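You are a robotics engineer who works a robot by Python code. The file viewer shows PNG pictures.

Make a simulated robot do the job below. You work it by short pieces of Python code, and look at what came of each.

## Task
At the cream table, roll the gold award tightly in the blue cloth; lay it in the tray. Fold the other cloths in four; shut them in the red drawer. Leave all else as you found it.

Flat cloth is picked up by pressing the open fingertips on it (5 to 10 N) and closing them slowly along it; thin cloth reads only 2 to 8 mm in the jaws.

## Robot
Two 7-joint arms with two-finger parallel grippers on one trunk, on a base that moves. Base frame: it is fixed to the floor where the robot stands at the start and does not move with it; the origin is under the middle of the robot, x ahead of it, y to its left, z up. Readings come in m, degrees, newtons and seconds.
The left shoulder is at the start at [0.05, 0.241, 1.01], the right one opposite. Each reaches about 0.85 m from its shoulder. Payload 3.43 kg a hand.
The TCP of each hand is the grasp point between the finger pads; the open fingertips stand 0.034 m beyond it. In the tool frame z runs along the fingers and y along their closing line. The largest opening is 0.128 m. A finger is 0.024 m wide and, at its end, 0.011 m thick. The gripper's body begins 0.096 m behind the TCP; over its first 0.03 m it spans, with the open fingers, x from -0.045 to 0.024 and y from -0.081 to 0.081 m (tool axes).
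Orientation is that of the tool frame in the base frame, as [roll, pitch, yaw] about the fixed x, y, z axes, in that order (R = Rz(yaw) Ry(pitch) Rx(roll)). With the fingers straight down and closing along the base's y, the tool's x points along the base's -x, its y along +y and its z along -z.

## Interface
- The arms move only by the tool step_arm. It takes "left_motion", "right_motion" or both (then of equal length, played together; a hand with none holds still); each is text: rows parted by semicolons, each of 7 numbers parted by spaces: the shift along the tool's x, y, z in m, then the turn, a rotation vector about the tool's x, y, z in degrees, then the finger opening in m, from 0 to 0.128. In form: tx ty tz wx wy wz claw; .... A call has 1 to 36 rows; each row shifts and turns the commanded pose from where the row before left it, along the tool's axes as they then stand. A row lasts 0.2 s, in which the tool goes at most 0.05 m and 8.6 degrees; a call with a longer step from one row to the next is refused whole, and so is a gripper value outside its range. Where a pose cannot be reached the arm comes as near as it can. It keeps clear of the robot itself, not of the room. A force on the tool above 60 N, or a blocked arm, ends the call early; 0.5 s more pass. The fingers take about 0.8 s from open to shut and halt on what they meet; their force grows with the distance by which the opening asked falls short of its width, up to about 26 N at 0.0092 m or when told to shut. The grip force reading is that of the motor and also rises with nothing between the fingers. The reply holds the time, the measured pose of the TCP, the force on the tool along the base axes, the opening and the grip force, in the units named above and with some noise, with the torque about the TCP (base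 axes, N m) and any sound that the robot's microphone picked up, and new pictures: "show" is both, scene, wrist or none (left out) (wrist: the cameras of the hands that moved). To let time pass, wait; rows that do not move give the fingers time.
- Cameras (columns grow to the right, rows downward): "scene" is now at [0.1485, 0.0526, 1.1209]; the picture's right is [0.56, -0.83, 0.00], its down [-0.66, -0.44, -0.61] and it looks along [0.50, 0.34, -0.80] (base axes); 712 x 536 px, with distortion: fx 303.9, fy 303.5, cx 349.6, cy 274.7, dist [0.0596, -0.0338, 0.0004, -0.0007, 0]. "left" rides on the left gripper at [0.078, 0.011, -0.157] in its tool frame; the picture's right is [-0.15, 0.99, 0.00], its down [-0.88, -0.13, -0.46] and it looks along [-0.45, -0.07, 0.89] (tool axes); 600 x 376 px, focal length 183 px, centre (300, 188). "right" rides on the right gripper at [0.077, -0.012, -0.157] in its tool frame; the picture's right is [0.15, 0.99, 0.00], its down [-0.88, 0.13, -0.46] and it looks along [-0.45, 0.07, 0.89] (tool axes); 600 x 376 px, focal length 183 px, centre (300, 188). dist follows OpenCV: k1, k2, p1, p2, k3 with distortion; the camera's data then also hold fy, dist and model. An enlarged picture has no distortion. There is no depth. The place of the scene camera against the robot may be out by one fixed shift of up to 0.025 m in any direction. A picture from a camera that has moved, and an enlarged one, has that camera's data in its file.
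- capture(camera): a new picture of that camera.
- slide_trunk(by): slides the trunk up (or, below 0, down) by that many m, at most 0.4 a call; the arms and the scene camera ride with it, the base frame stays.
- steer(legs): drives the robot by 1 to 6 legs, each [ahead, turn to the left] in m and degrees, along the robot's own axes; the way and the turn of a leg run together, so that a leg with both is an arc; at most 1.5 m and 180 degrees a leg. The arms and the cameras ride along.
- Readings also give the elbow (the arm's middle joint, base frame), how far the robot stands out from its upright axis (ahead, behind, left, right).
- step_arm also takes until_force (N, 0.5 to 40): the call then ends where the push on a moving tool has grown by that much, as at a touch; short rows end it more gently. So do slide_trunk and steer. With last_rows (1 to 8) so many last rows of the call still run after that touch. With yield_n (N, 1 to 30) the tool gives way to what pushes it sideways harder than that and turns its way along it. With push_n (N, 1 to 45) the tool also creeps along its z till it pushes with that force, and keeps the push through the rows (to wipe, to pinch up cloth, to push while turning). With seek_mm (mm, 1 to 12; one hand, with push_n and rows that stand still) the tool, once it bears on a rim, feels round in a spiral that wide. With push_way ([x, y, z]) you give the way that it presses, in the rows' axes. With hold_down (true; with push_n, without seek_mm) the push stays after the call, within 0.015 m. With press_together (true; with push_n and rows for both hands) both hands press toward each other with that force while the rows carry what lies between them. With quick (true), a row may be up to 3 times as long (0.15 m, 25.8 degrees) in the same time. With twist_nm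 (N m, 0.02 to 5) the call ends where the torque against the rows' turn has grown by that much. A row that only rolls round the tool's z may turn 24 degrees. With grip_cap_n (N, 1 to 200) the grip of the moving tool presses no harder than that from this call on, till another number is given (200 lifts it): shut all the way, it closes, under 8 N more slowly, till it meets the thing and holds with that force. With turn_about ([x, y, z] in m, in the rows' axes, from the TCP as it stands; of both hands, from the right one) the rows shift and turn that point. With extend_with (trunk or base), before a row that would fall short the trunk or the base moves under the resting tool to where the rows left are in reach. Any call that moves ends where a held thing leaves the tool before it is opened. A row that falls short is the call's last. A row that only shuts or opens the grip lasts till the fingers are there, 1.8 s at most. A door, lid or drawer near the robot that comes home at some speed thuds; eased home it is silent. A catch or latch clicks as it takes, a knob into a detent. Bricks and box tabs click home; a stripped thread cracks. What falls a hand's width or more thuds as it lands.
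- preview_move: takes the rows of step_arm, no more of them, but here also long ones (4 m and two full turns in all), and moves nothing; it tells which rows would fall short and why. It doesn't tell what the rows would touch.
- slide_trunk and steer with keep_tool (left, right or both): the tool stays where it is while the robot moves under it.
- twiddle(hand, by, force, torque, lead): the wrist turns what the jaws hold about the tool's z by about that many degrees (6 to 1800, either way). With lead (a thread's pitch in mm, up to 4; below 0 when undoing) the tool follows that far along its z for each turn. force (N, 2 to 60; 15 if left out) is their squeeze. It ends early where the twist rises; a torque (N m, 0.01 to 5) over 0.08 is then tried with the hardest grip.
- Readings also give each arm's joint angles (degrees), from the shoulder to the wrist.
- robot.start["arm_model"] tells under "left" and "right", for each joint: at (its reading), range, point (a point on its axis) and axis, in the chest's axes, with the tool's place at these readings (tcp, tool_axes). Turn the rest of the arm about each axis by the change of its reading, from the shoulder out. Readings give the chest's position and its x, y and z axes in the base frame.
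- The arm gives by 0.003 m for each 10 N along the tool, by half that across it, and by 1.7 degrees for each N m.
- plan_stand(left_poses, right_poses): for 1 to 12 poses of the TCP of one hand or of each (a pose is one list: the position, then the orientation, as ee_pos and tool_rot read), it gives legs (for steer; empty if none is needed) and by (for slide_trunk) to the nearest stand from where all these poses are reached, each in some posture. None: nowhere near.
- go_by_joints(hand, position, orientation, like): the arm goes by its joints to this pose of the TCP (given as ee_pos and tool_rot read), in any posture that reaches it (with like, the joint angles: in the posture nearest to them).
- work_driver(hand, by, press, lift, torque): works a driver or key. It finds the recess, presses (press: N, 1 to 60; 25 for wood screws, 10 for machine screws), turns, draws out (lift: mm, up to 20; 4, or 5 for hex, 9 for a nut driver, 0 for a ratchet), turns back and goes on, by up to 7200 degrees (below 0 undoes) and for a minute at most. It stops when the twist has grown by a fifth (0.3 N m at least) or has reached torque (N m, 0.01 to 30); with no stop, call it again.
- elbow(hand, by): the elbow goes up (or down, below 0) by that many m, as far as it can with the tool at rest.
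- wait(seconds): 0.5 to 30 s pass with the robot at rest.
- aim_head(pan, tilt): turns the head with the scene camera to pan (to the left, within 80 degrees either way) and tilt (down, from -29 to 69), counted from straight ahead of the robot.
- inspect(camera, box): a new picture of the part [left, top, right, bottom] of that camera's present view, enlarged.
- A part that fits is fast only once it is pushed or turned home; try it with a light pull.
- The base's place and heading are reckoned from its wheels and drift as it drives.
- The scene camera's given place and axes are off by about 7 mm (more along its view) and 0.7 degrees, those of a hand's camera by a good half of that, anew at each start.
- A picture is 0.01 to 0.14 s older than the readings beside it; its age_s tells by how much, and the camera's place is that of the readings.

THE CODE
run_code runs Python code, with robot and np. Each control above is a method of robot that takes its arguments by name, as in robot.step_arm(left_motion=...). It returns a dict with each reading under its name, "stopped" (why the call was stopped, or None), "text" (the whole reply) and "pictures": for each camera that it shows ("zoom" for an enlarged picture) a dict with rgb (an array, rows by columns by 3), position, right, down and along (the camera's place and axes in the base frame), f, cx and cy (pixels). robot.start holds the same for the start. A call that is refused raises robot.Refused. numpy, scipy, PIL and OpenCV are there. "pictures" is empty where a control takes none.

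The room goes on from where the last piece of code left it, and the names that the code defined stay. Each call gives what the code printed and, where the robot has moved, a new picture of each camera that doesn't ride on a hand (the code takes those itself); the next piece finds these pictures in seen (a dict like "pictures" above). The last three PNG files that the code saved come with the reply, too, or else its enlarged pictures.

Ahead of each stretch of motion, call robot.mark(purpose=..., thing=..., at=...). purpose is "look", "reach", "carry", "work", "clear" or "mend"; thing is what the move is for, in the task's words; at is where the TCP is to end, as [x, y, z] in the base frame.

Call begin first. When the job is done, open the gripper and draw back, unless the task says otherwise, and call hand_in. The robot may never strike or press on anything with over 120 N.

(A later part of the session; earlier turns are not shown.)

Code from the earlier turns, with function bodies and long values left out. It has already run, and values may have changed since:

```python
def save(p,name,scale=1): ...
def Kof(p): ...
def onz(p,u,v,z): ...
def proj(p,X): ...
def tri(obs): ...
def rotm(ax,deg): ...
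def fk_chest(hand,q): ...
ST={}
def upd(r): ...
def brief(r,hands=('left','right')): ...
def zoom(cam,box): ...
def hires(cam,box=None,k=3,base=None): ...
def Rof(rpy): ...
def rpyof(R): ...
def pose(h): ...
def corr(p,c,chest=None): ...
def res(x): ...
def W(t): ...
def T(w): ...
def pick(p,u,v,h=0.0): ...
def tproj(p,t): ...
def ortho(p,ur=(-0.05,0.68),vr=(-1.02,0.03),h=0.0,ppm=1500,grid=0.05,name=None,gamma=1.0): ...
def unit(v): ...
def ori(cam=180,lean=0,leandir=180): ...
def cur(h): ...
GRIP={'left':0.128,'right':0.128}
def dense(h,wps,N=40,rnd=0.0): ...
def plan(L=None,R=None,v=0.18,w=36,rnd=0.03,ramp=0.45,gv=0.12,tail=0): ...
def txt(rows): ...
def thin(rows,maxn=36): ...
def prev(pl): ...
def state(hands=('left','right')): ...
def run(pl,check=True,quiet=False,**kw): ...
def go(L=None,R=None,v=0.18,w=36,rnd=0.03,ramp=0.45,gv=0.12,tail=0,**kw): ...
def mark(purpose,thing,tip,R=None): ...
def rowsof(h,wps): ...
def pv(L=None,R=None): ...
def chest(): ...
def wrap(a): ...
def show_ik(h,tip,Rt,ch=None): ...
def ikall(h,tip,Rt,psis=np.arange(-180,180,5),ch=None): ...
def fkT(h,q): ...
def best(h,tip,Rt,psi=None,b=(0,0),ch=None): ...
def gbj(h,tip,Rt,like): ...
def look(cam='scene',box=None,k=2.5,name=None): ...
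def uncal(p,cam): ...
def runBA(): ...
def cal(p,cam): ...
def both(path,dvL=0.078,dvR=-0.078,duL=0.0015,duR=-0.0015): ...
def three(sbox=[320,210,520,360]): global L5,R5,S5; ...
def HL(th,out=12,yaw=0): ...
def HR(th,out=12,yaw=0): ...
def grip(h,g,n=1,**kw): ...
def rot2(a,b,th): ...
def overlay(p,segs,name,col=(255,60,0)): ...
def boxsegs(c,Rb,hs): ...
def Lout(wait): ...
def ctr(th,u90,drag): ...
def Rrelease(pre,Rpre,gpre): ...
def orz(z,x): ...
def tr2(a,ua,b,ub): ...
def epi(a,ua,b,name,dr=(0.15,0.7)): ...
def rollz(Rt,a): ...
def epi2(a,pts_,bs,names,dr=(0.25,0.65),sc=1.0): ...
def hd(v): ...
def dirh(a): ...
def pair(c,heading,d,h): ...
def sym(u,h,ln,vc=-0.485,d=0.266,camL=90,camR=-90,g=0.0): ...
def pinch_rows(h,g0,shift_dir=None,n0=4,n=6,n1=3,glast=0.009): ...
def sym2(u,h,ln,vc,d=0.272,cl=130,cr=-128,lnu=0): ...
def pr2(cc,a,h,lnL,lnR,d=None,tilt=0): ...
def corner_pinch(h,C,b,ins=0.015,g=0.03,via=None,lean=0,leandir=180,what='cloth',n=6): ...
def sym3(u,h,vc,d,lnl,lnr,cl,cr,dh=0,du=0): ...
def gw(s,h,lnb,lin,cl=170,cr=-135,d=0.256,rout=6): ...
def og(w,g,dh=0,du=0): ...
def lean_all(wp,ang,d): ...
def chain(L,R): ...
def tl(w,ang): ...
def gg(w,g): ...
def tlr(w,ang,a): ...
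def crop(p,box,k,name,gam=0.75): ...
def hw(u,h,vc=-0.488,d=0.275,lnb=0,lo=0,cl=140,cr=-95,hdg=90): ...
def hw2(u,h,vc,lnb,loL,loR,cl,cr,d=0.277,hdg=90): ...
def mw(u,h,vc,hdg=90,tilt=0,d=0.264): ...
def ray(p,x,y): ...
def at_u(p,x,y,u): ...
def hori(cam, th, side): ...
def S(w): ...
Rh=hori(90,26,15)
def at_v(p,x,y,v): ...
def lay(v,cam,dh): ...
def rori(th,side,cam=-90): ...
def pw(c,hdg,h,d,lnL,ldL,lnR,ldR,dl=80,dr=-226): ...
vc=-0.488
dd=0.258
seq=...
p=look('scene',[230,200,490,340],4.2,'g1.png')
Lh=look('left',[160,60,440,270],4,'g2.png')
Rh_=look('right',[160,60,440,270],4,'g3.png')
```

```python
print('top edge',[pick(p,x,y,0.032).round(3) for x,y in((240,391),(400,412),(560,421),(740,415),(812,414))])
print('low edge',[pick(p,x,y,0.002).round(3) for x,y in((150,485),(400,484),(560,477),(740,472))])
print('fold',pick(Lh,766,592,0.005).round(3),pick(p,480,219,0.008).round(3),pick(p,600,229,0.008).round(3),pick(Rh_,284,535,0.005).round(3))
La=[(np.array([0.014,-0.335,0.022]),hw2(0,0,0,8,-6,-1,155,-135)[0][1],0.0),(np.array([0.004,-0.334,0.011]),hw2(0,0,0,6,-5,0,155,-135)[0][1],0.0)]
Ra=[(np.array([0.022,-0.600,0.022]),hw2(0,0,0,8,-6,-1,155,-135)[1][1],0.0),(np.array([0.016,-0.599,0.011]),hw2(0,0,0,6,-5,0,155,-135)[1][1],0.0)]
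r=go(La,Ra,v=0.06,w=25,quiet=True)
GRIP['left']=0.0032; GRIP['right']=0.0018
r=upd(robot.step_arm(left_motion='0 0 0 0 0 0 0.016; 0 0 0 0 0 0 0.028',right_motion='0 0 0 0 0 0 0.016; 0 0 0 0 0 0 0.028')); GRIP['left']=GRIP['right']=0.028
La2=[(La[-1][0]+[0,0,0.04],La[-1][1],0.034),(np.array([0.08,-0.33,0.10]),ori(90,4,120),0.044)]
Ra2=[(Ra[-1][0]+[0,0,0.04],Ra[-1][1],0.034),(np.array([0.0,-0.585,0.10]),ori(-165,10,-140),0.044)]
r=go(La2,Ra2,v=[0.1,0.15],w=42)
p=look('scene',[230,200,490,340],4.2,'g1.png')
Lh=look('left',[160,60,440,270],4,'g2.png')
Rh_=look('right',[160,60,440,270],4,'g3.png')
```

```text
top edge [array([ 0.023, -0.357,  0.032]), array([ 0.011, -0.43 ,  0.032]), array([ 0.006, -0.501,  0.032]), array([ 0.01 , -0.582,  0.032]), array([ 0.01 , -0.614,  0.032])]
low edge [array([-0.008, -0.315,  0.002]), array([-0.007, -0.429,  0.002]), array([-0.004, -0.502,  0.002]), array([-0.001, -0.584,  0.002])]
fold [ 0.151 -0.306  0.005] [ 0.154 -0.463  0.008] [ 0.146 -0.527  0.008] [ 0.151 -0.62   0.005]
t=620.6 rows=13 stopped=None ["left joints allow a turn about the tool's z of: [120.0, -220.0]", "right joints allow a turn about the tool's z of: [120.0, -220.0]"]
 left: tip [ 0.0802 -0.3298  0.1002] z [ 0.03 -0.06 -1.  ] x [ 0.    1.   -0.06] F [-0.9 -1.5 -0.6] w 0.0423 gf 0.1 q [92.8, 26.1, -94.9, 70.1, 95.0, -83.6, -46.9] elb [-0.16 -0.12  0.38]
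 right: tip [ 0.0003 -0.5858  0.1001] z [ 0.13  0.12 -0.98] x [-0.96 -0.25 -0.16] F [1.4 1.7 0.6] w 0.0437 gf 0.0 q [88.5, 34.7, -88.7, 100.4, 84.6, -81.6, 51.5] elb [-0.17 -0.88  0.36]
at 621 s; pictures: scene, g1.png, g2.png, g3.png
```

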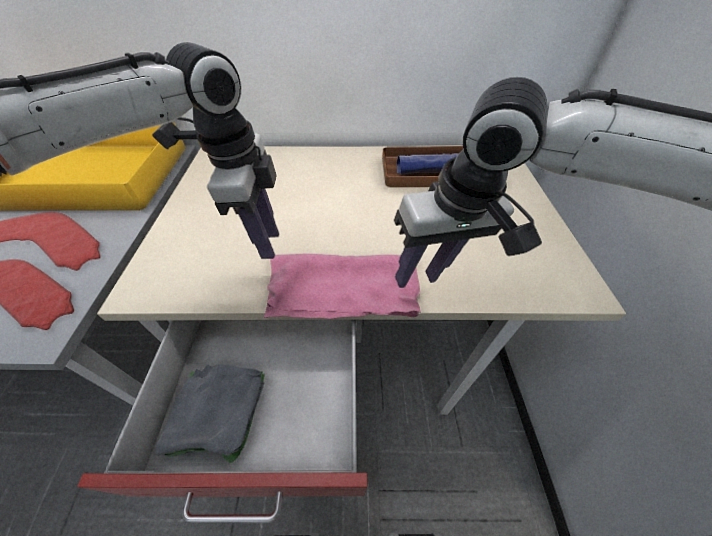

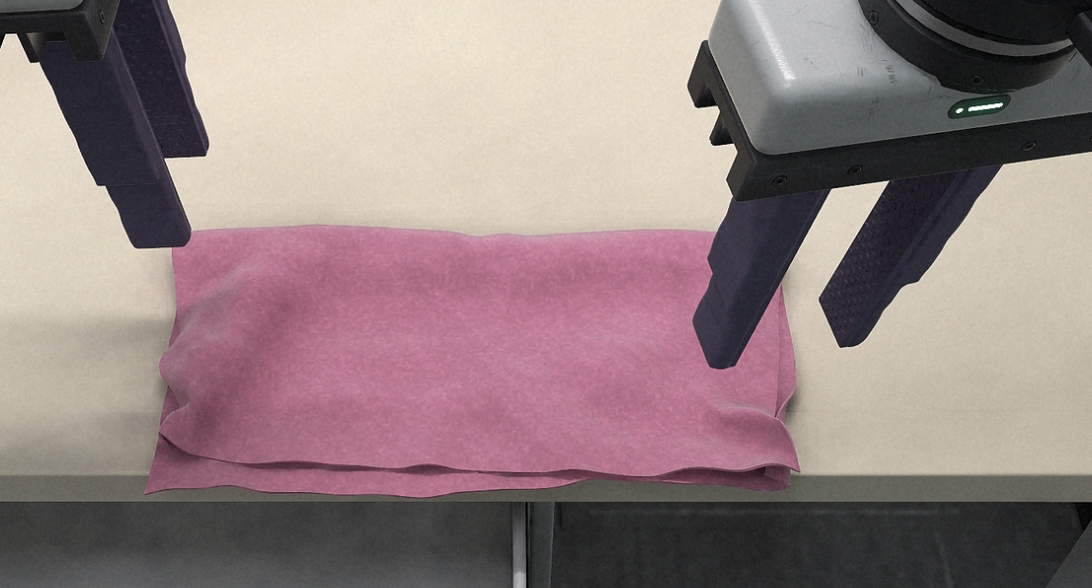

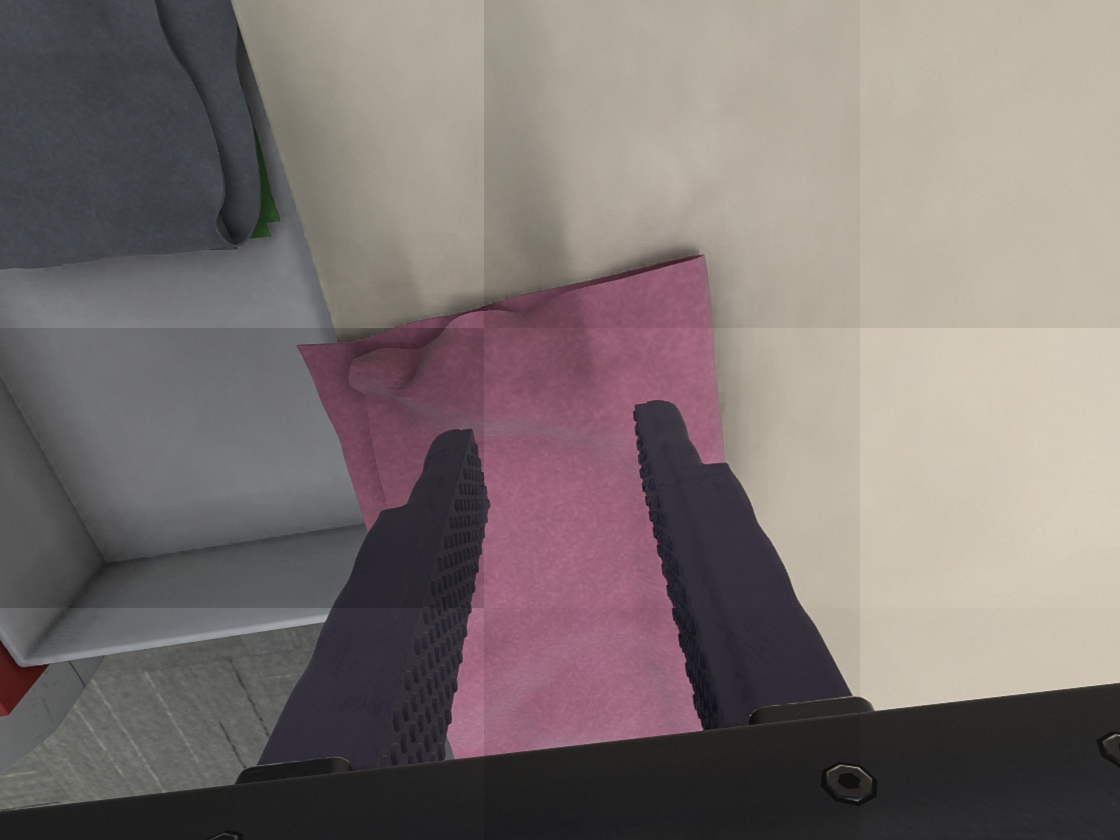

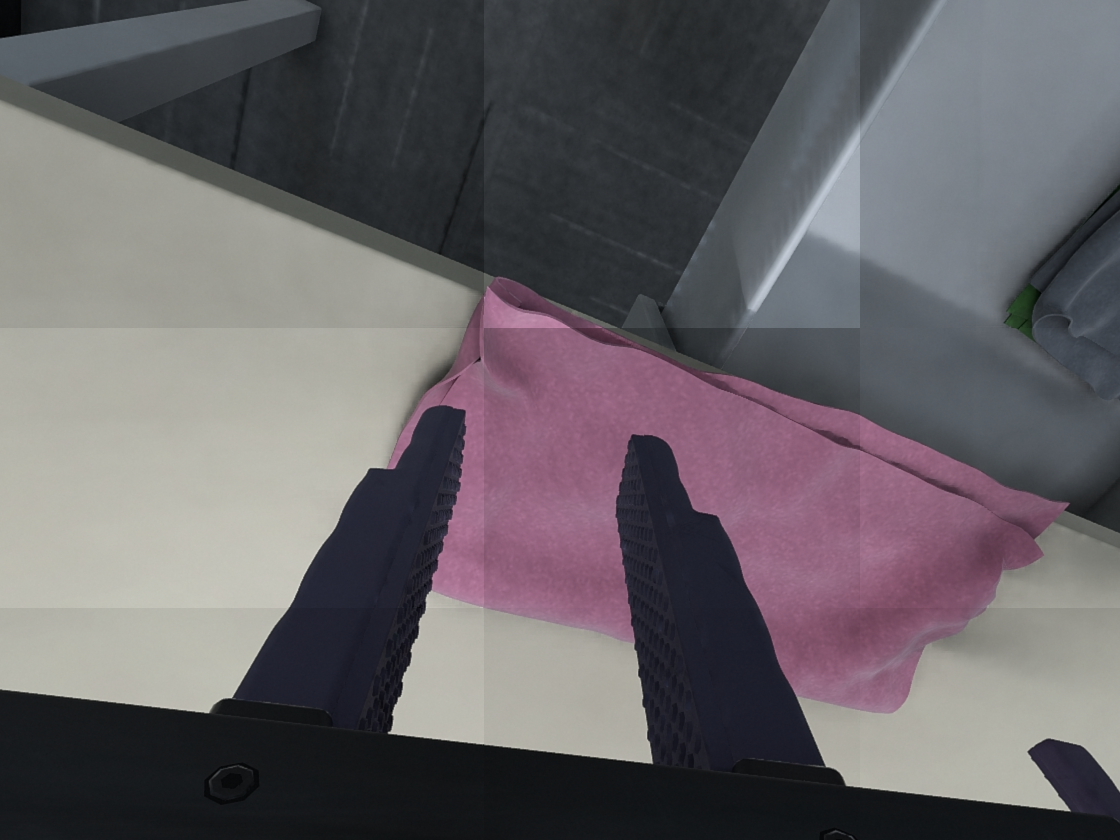

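```python
print(pick(p,145,494,0.002).round(3),pick(p,173,240,0.004).round(3),pick(p,790,488,0.004).round(3),pick(p,795,370,0.002).round(3),'far mid',pick(p,480,236,0.008).round(3),'top mid',pick(p,480,471,0.008).round(3),pick(p,480,490,0.002).round(3))
vm=-0.466
def sl(R_,ang): return rotm(dirh(0),-ang)@R_      # wrist to the left by ang
for lL,sL,lR in((0,4,12),(-2,4,13),(-3,4,14),(-4,5,15)):
    RLf=sl(ori(0,lL,0),sL); RRn=sl(ori(180,lR,180),-2)
    PLf=np.array([0.122,vm,0]); PRn=np.array([0.019,vm,0])
    La=[(np.array([0.12,-0.39,0.085]),ori(40,6,130),0.044),(PLf+[0.002,0,0.04],RLf,0.044),(PLf+[0,0,0.008],RLf,0.044)]
    Ra=[(np.array([-0.01,-0.52,0.08]),ori(-175,13,-165),0.044),(PRn+[-0.008,0,0.04],RRn,0.044),(PRn+[0,0,0.009],RRn,0.044)]
    pl=plan(La,Ra,[0.15,0.13,0.06],42,0.02); t=prev(pl); o=best('left',PLf,RLf); print(lL,sL,lR,t[:200],None if o is None else o['q'].round())
```

```text
[-0.013 -0.314  0.002] [ 0.142 -0.301  0.004] [-0.012 -0.605  0.004] [ 0.056 -0.618  0.002] far mid [ 0.14  -0.464  0.008] top mid [-0.005 -0.466  0.008] [-0.011 -0.466  0.002]
0 4 12 every row is in reach None
-2 4 13 every row is in reach [  77.   -8.  -79.   26.   76.  -80. -147.]
-3 4 14 every row is in reach [  77.   -6.  -79.   31.   75.  -80. -145.]
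-4 5 15 every row is in reach [  76.   -3.  -79.   36.   74.  -79. -143.]
at 621 s; pictures: scene
```

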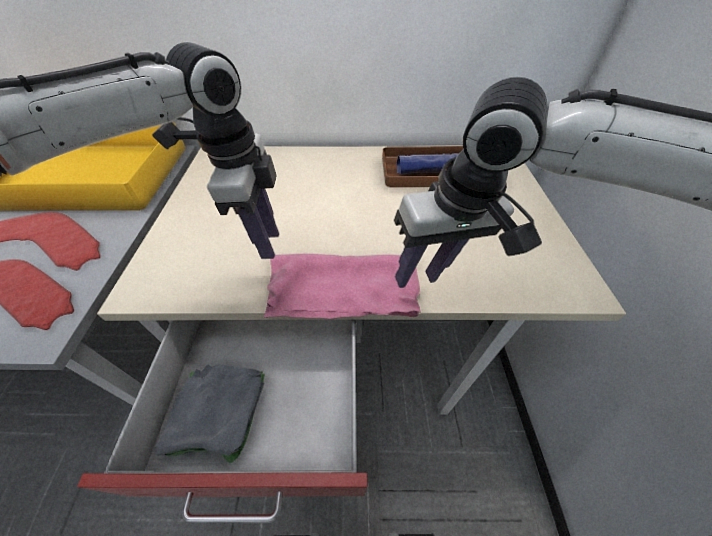

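```python
RLf=sl(ori(0,-4,0),1.5); RRn=ori(180,14,180)
PLf=np.array([0.121,vm+0.001,0]); PRn=np.array([0.019,vm,0])
La=[(np.array([0.12,-0.39,0.085]),ori(40,6,130),0.044),(PLf+[0.001,0,0.04],RLf,0.044),(PLf+[0,0,0.008],RLf,0.044)]
Ra=[(np.array([-0.01,-0.52,0.08]),ori(-175,13,-165),0.044),(PRn+[-0.008,0,0.04],RRn,0.044),(PRn+[0,0,0.009],RRn,0.044)]
mark('mend','pink cloth',PLf,RLf)
r=go(La,Ra,v=[0.15,0.13,0.06],w=42,rnd=0.02)
r=run({'left':pinch_rows('left',0.044,n0=5),'right':pinch_rows('right',0.044,n0=5)},push_n=8); GRIP['left']=GRIP['right']=0.0
Lh=look('left',[160,60,440,270],4,'g2.png')
Rh_=look('right',[160,60,440,270],4,'g3.png')
```

```text
t=624.2 rows=16 stopped=None ["left joints allow a turn about the tool's z of: [30.0, -310.0]", "right joints allow a turn about the tool's z of: [140.0, -250.0]"]
 left: tip [ 0.1213 -0.465   0.009 ] z [ 0.08 -0.03 -1.  ] x [1.   0.01 0.07] F [1.1 0.3 0.9] w 0.0423 gf 0.1 q [82.0, -5.0, -95.1, 33.9, 87.6, -76.7, -140.5] elb [-0.14 -0.29  0.33]
 right: tip [ 0.0191 -0.4658  0.0086] z [ 0.24 -0.   -0.97] x [-0.97  0.   -0.24] F [-0.2  1.2  1.5] w 0.0437 gf 0.0 q [81.2, 8.3, -96.9, 82.8, 68.4, -78.0, 78.9] elb [-0.14 -0.75  0.32]
t=634.0 rows=14 stopped=None ["left joints allow a turn about the tool's z of: [30.0, -310.0]", "right joints allow a turn about the tool's z of: [140.0, -250.0]"]
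 left: tip [ 0.1217 -0.4655  0.0018] z [ 0.07 -0.03 -1.  ] x [1.   0.   0.07] F [0.  0.6 9. ] w 0.0024 gf 8.1 q [80.8, -6.2, -94.2, 31.0, 87.0, -76.3, -142.6] elb [-0.14 -0.29  0.32]
 right: tip [ 0.0225 -0.4653  0.0038] z [ 0.25 -0.   -0.97] x [-0.97  0.   -0.25] F [-0.6  0.8  8.2] w 0.0063 gf 16.0 q [80.5, 8.0, -97.0, 82.0, 67.2, -77.4, 78.6] elb [-0.14 -0.75  0.32]
at 634 s; pictures: scene, g2.png, g3.png
```

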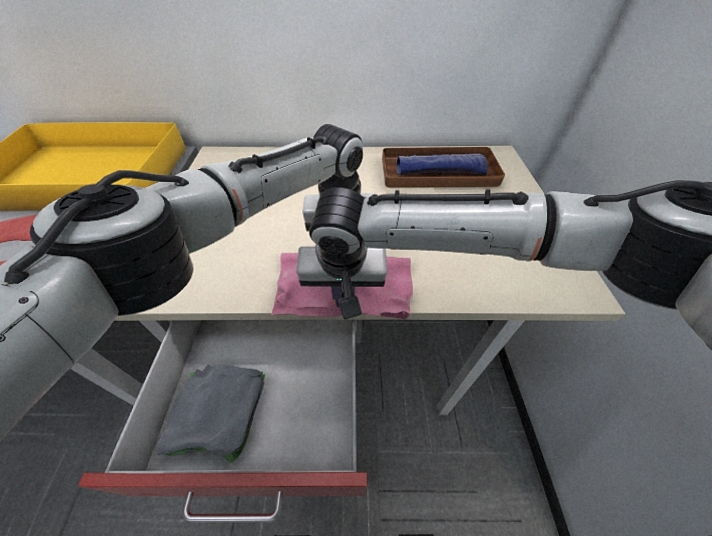

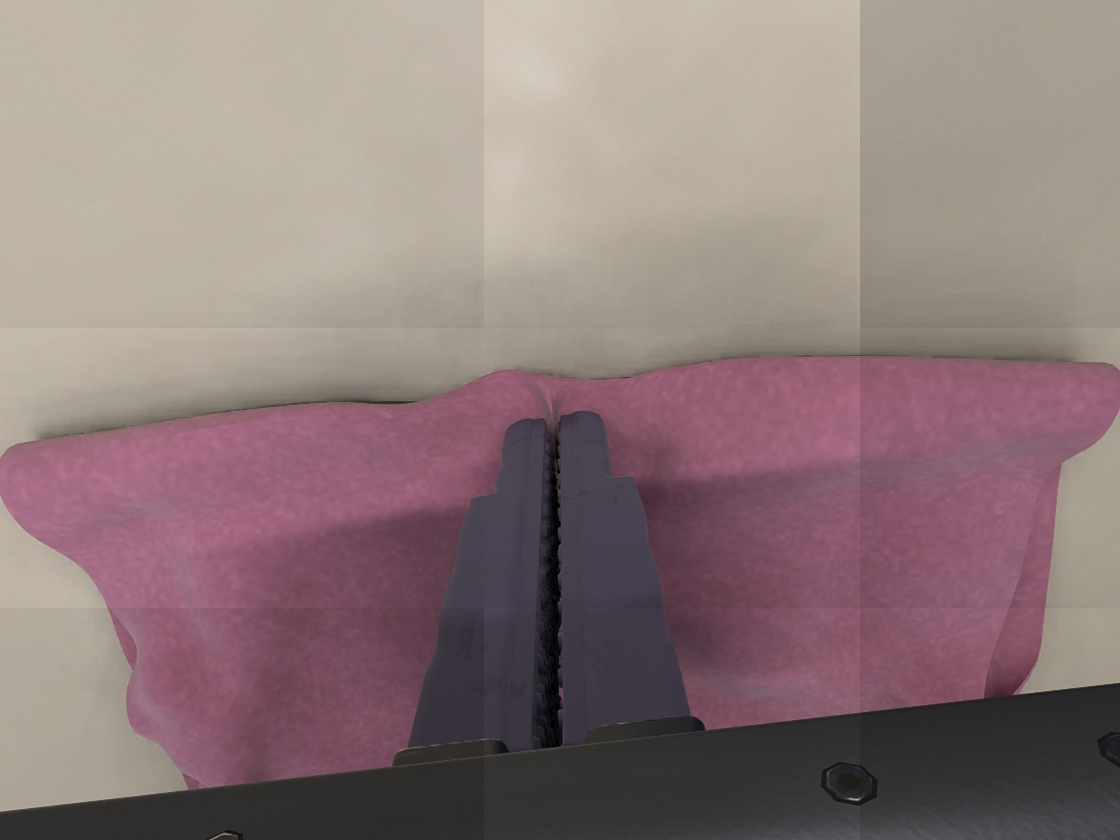

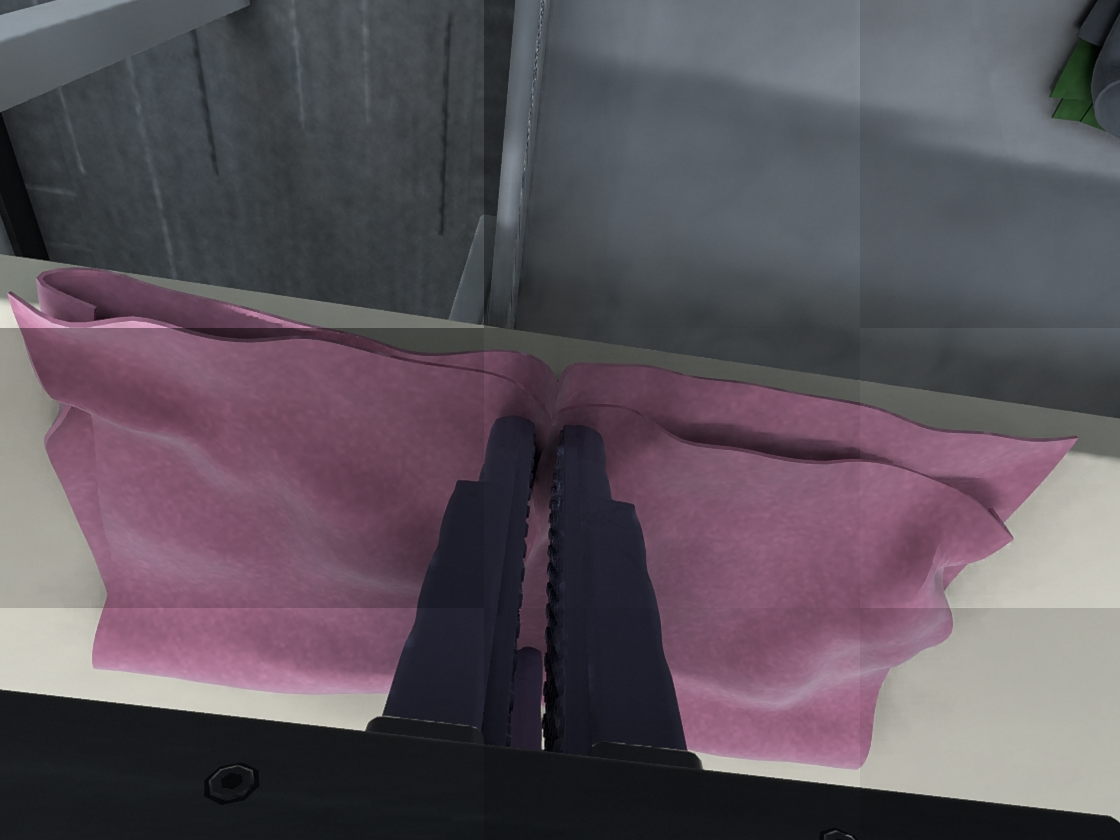

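```python
D2=0.101; vc=-0.381; cc=np.array([0.072,-0.4655])
seq=[pr2(cc,0,0.08,-4,14),pr2(cc+[-0.012,0.01],25,0.175,0,12),pr2([0.02,-0.42],60,0.182,4,8,tilt=5),pr2([-0.05,vc],90,0.172,6,6,tilt=14)]
seqB=[pr2([-0.045,vc],90,0.03,6,6,tilt=24),pr2([-0.042,vc],90,0.0,6,6,tilt=28),pr2([-0.082,vc],90,-0.022,6,6,tilt=25),pr2([-0.125,vc],90,-0.048,6,6,tilt=20),pr2([-0.168,vc],90,-0.085,6,6,tilt=12),pr2([-0.19,vc],90,-0.125,6,6,tilt=5)]
t=chain([s[0] for s in seq+seqB],[s[1] for s in seq+seqB]); print(t[:700])
if t.startswith('every'):
    mark('carry','pink cloth',seqB[-1][0][0],seqB[-1][0][1])
    r=go([s[0] for s in seq],[s[1] for s in seq],v=0.12,w=30,tail=1)
    p=look('scene',[180,200,440,420],4,'g1.png')
    Lh=look('left',[200,60,420,240],4,'g2.png')
    Rh_=look('right',[200,60,420,240],4,'g3.png')
```

```text
every row is in reach
t=638.6 rows=22 stopped=None ["left joints allow a turn about the tool's z of: [150.0, -190.0]", "right joints allow a turn about the tool's z of: [180.0, -170.0]"]
 left: tip [-0.0497 -0.3311  0.1683] z [ 0.24 -0.1  -0.97] x [ 0.02  0.99 -0.1 ] F [ 0.9 -1.1 -0.7] w 0.0024 gf 7.9 q [96.8, 47.6, -86.3, 119.4, 87.0, -85.4, -18.6] elb [-0.23 -0.03  0.4 ]
 right: tip [-0.0491 -0.432   0.1675] z [ 0.23  0.1  -0.97] x [ 0.03 -0.99 -0.1 ] F [ 0.1  0.3 -0.3] w 0.0038 gf 26.1 q [96.2, 10.2, -86.1, 98.5, 83.5, -88.0, -1.8] elb [-0.13 -0.76  0.4 ]
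at 640 s; pictures: scene, g1.png, g2.png, g3.png
```

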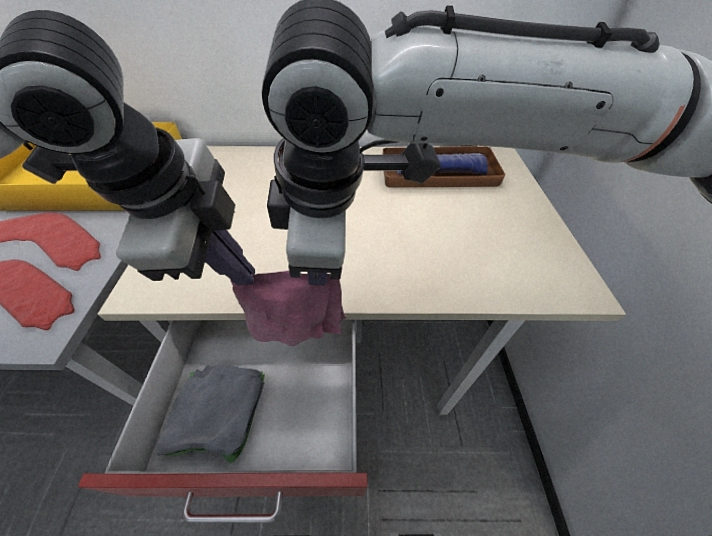

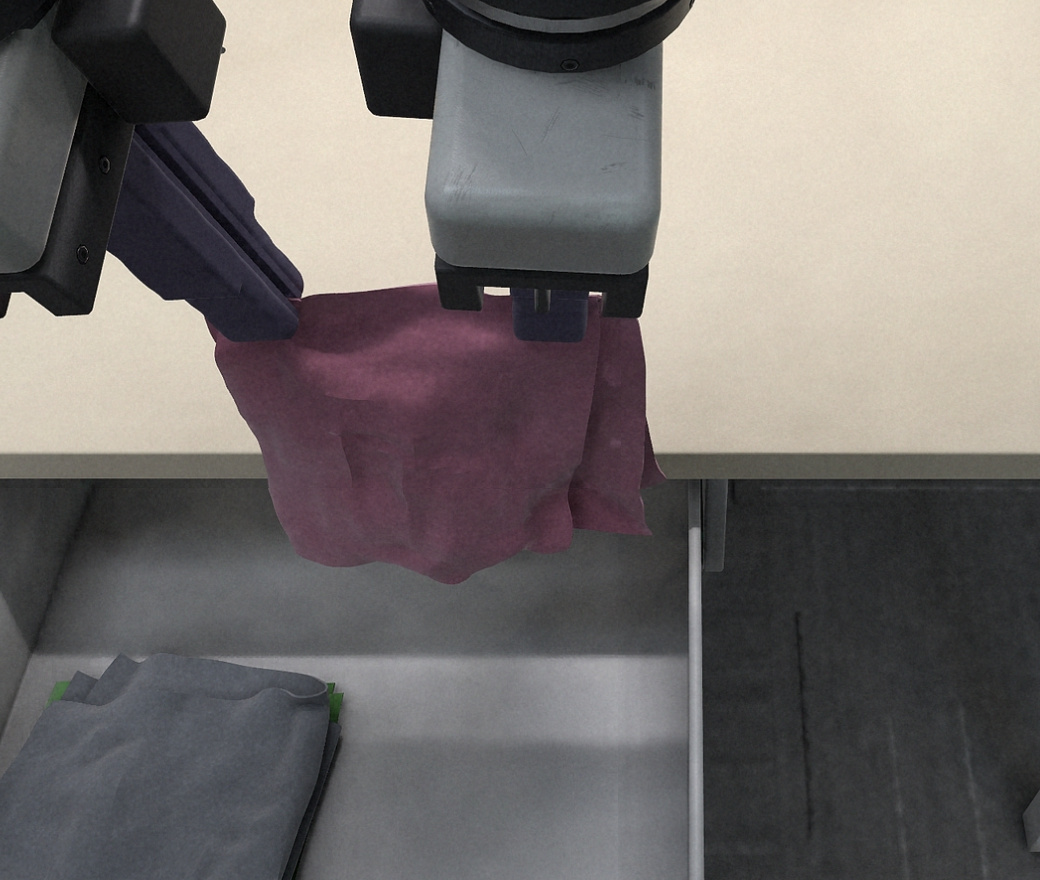

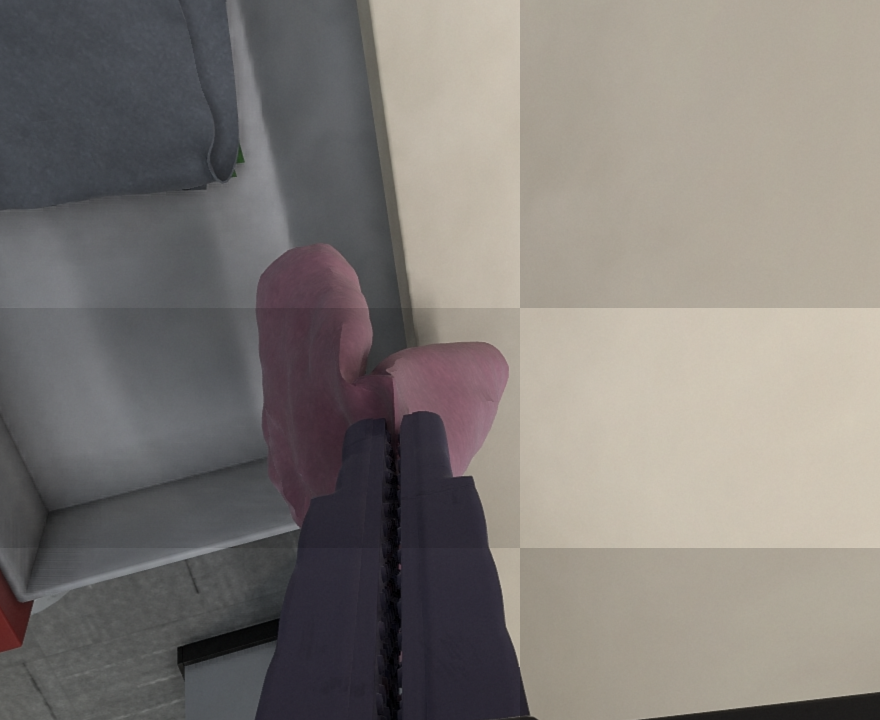

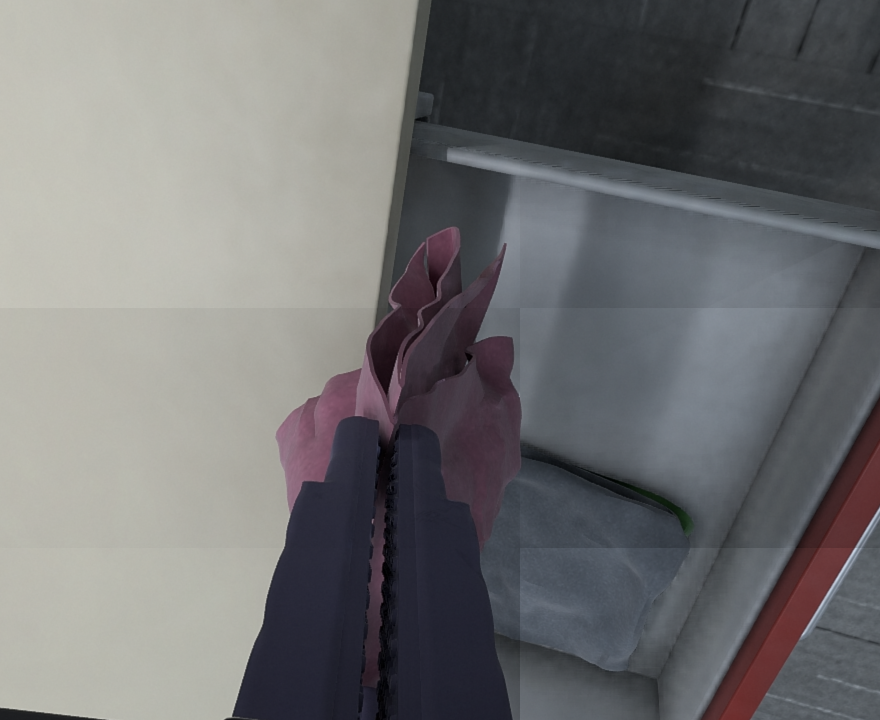

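```python
print('inner corner',tr2(p,(650,533),Rh_,(505,243)),'far corner',tr2(p,(665,478),Rh_,(455,228)),'left low',tr2(p,(300,555),Lh,(310,246)))
vc=-0.379
seqB=[pr2([-0.085,vc],90,0.15,6,6,tilt=15),pr2([-0.085,vc],90,0.085,6,6,tilt=19),pr2([-0.052,vc],90,0.025,6,6,tilt=26),pr2([-0.05,vc],90,-0.005,6,6,tilt=29),pr2([-0.09,vc],90,-0.026,6,6,tilt=26)]
r=go([s[0] for s in seqB],[s[1] for s in seqB],v=0.11,w=30,rnd=0.015)
Lh=look('left',[200,60,420,240],4,'g2.png')
Rh_=look('right',[200,60,420,240],4,'g3.png')
```

```text
inner corner (array([-0.0542, -0.4638,  0.0161]), 0.0008) far corner (array([-0.0344, -0.4695,  0.0309]), 0.0003) left low (array([-0.0471, -0.3052, -0.0054]), 0.0069)
t=643.1 rows=14 stopped=None ["left joints allow a turn about the tool's z of: [200.0, -250.0]", "right joints allow a turn about the tool's z of: [210.0, -160.0]"]
 left: tip [-0.0904 -0.3273 -0.0261] z [ 0.44 -0.11 -0.89] x [ 0.05  0.99 -0.1 ] F [ 2.3 -0.8  0.3] w 0.0024 gf 8.5 q [70.6, 51.2, -104.9, 131.0, 33.5, -69.2, 1.0] elb [-0.25 -0.01  0.3 ]
 right: tip [-0.0903 -0.4289 -0.0261] z [ 0.43  0.11 -0.89] x [ 0.04 -0.99 -0.1 ] F [ 3.  -0.5  0.3] w 0.0038 gf 25.8 q [78.6, 6.2, -109.7, 108.7, 44.8, -77.7, 23.2] elb [-0.14 -0.74  0.3 ]
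at 643 s; pictures: scene, g2.png, g3.png
```

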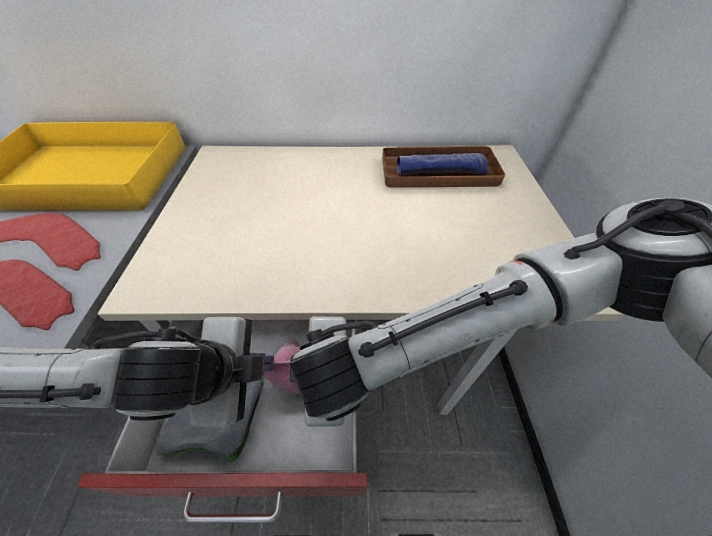

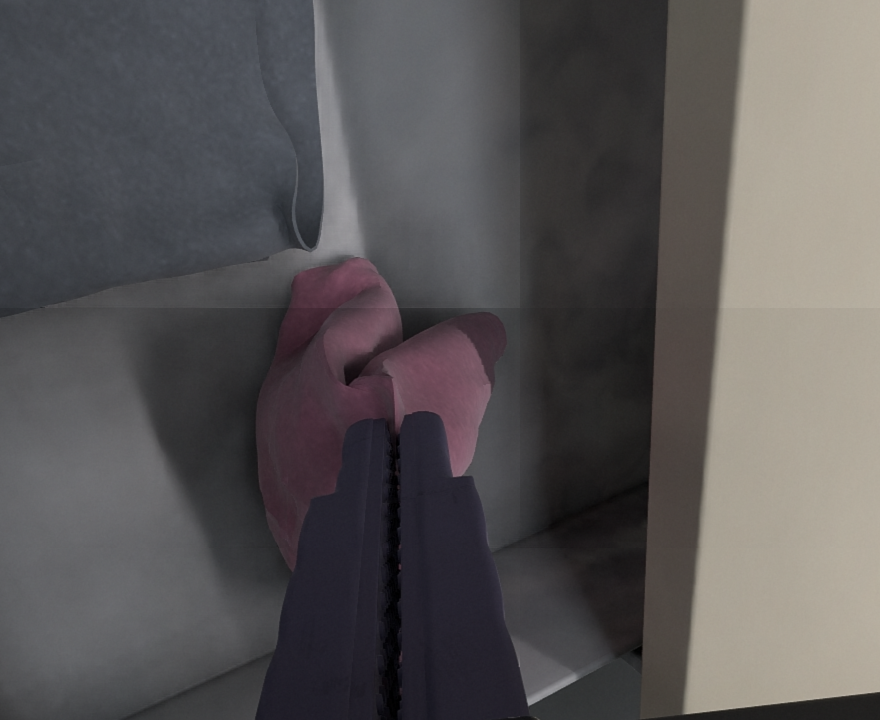

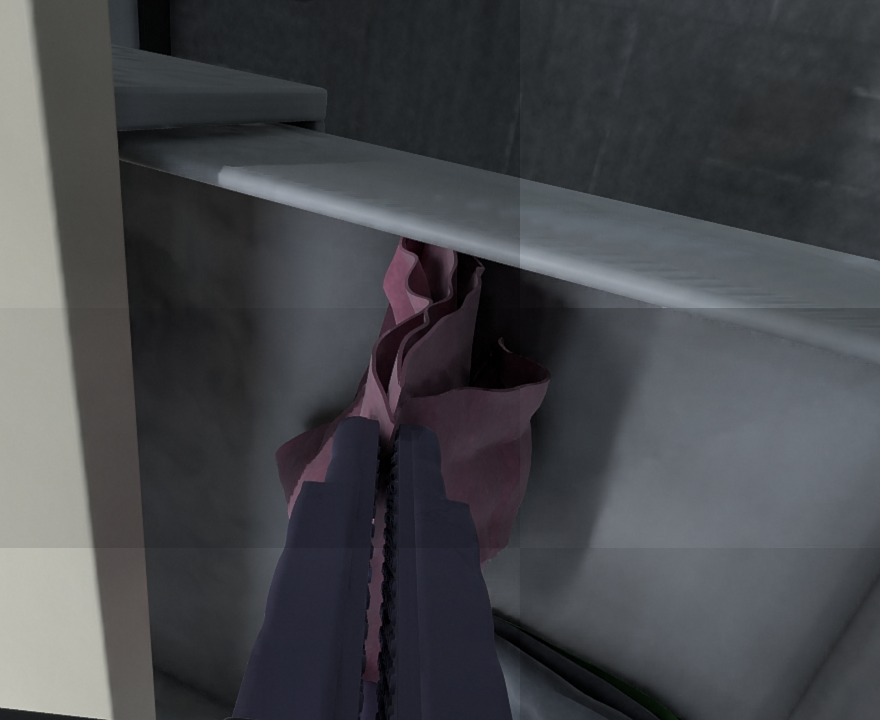

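```python
seqB=[pr2([-0.135,vc],90,-0.052,6,6,tilt=20),pr2([-0.173,vc],90,-0.087,6,6,tilt=12),pr2([-0.193,vc],90,-0.124,6,6,tilt=5)]
r=go([s[0] for s in seqB],[s[1] for s in seqB],v=0.09,w=30,rnd=0.015)
Lh=look('left',[220,60,480,270],4,'g2.png')
Rh_=look('right',[120,60,380,270],4,'g3.png')
```

```text
t=645.5 rows=10 stopped=None ["left joints allow a turn about the tool's z of: [190.0, -250.0]", "right joints allow a turn about the tool's z of: [200.0, -200.0]"]
 left: tip [-0.1927 -0.3284 -0.1246] z [ 0.09 -0.1  -0.99] x [ 0.01  1.   -0.1 ] F [1.6 0.7 1.6] w 0.0024 gf 8.4 q [62.5, 47.2, -109.7, 122.6, 45.3, -63.5, -2.5] elb [-0.25 -0.03  0.26]
 right: tip [-0.1929 -0.4303 -0.1235] z [ 0.09  0.1  -0.99] x [ 0.01 -0.99 -0.1 ] F [ 0.1 -0.   1.4] w 0.0038 gf 25.7 q [67.1, 5.7, -112.1, 101.5, 54.7, -68.6, 17.1] elb [-0.16 -0.73  0.24]
at 646 s; pictures: scene, g2.png, g3.png
```

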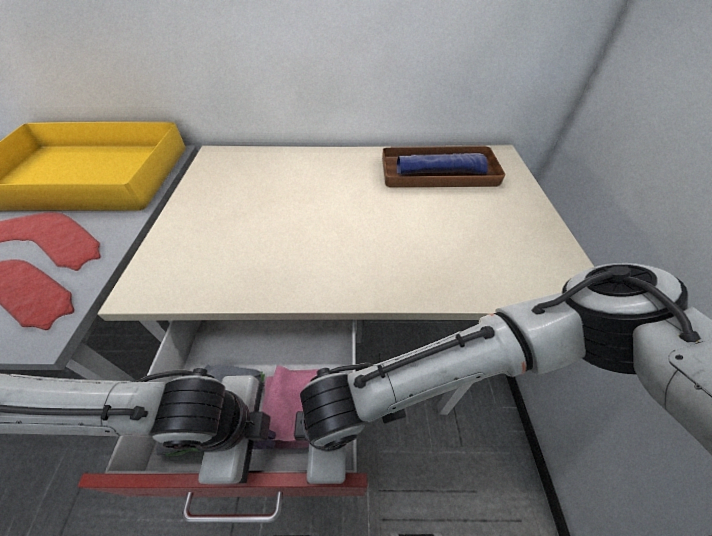

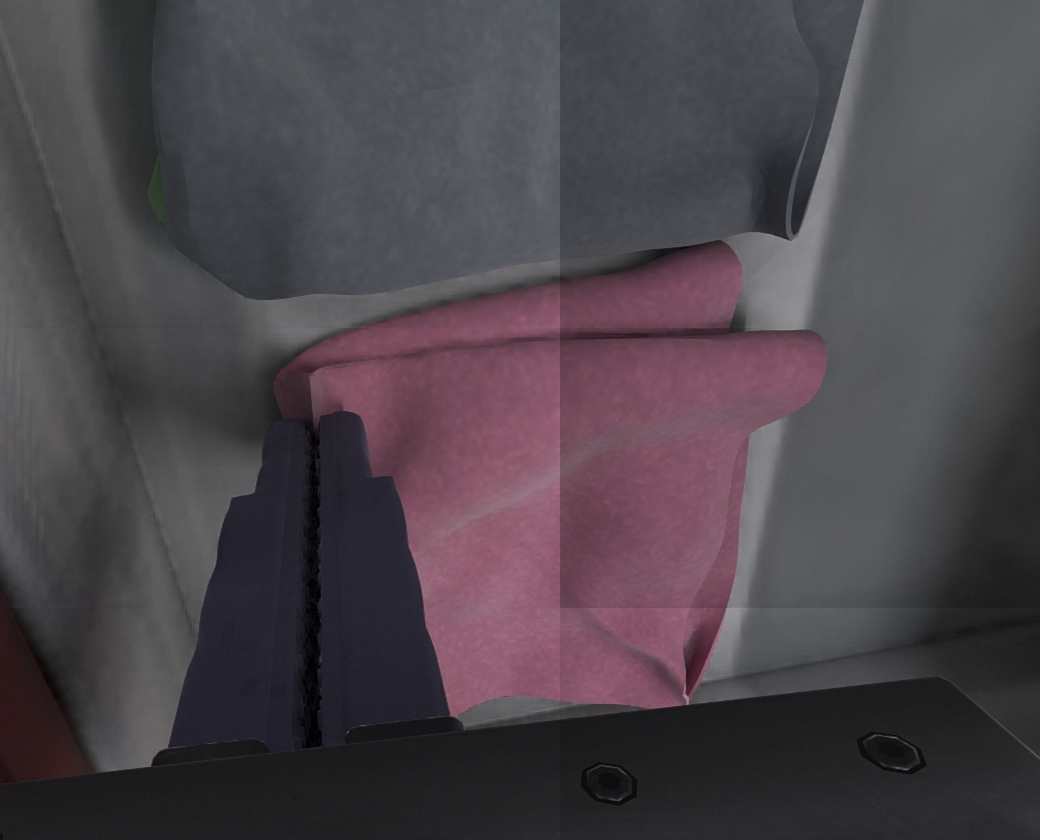

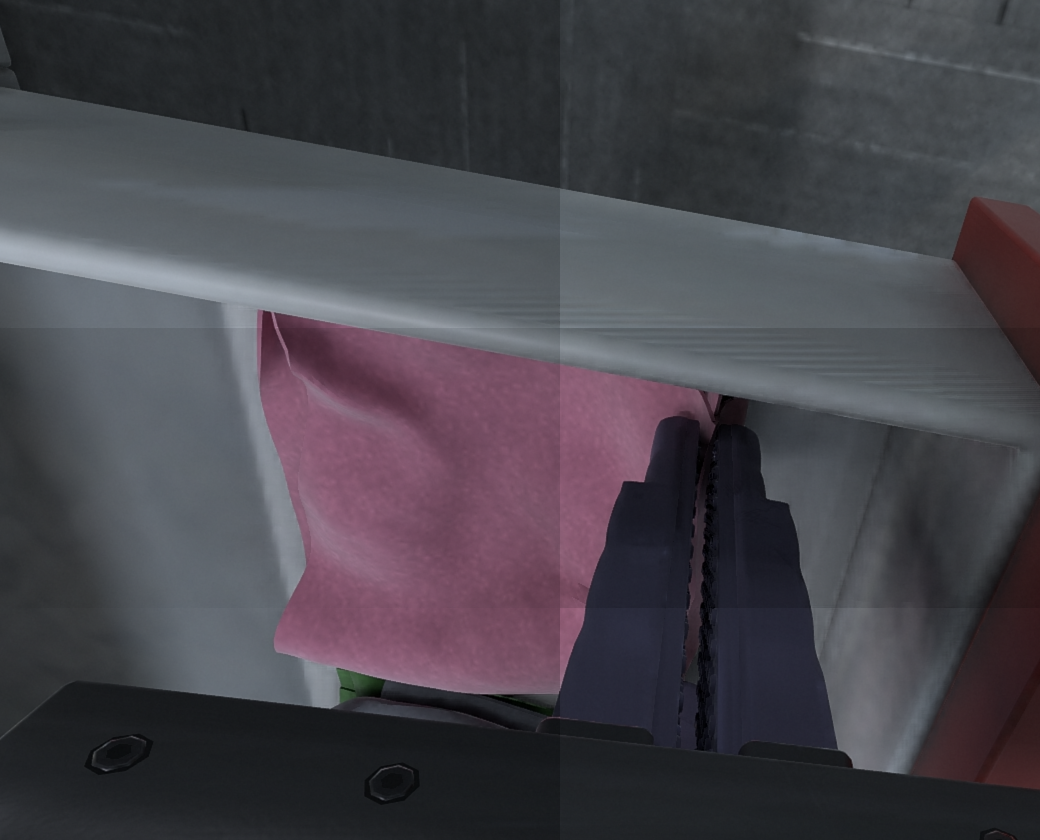

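```python
GRIP['left']=0.0024; GRIP['right']=0.0038
mark('clear','pink cloth',[-0.193,-0.33,-0.05],ori(90))
r=upd(robot.step_arm(left_motion='0 0 0 0 0 0 0.014; 0 0 0 0 0 0 0.026',right_motion='0 0 0 0 0 0 0.014; 0 0 0 0 0 0 0.026')); GRIP['left']=GRIP['right']=0.026
r=upd(robot.slide_trunk(by=0.074)); print(r['stopped'],ST['trunk travel left (down, up)']); state()
La=[(np.array([-0.19,-0.322,-0.01]),hori(90,3,10),0.026),(np.array([-0.225,-0.30,0.008]),hori(90,3,22),0.024),(np.array([-0.297,-0.29,-0.004]),hori(90,7,29),0.022)]
Ra=[(np.array([-0.19,-0.436,-0.005]),ori(-90,8,-120),0.03),(np.array([-0.17,-0.54,0.06]),ori(-90,8,-120),0.04),(np.array([-0.14,-0.70,0.10]),ori(-90,5,180),0.05)]
mark('reach','red drawer',[-0.293,-0.302,-0.112],Rh if False else hori(90,26,15))
r=go(La,Ra,v=[0.1,0.16,0.18],w=32,rnd=0.015)
DC=look('scene',[120,330,380,536],4.2,'g1.png')
Lh=look('left',[200,40,600,300],3,'g2.png')
```

```text
None [-0.396, 0.005]
 left: tip [-0.1921 -0.3284 -0.0512] z [ 0.09 -0.1  -0.99] x [ 0.01  1.   -0.1 ] F [ 0.7  1.1 -0.1] w 0.0262 gf 0.0 q [63.4, 46.9, -110.7, 122.4, 45.5, -62.9, -2.1] elb [-0.25 -0.03  0.34]
 right: tip [-0.1927 -0.4301 -0.0506] z [ 0.09  0.1  -0.99] x [ 0.01 -0.99 -0.1 ] F [-0.7 -0.8  1.3] w 0.0255 gf 0.0 q [67.3, 5.6, -112.4, 101.4, 54.9, -68.2, 17.2] elb [-0.16 -0.74  0.32]
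t=655.9 rows=13 stopped=None ["left joints allow a turn about the tool's z of: [150.0, -200.0]", "right joints allow a turn about the tool's z of: [190.0, -160.0]"]
 left: tip [-0.2974 -0.2898 -0.0032] z [ 0.11 -0.48 -0.87] x [ 0.05  0.88 -0.48] F [ 2.5 -1.2  0.7] w 0.0234 gf 0.1 q [55.1, 84.9, -116.4, 137.7, 42.4, -27.3, -26.2] elb [-0.42  0.06  0.41]
 right: tip [-0.1398 -0.7007  0.0998] z [ 0.09  0.   -1.  ] x [-0.   -1.   -0.01] F [-0.2 -0.3  0.3] w 0.0497 gf 0.0 q [90.6, 58.3, -107.5, 131.1, 73.9, -75.5, -14.1] elb [-0.26 -0.98  0.44]
at 656 s; pictures: scene, g1.png, g2.png
```

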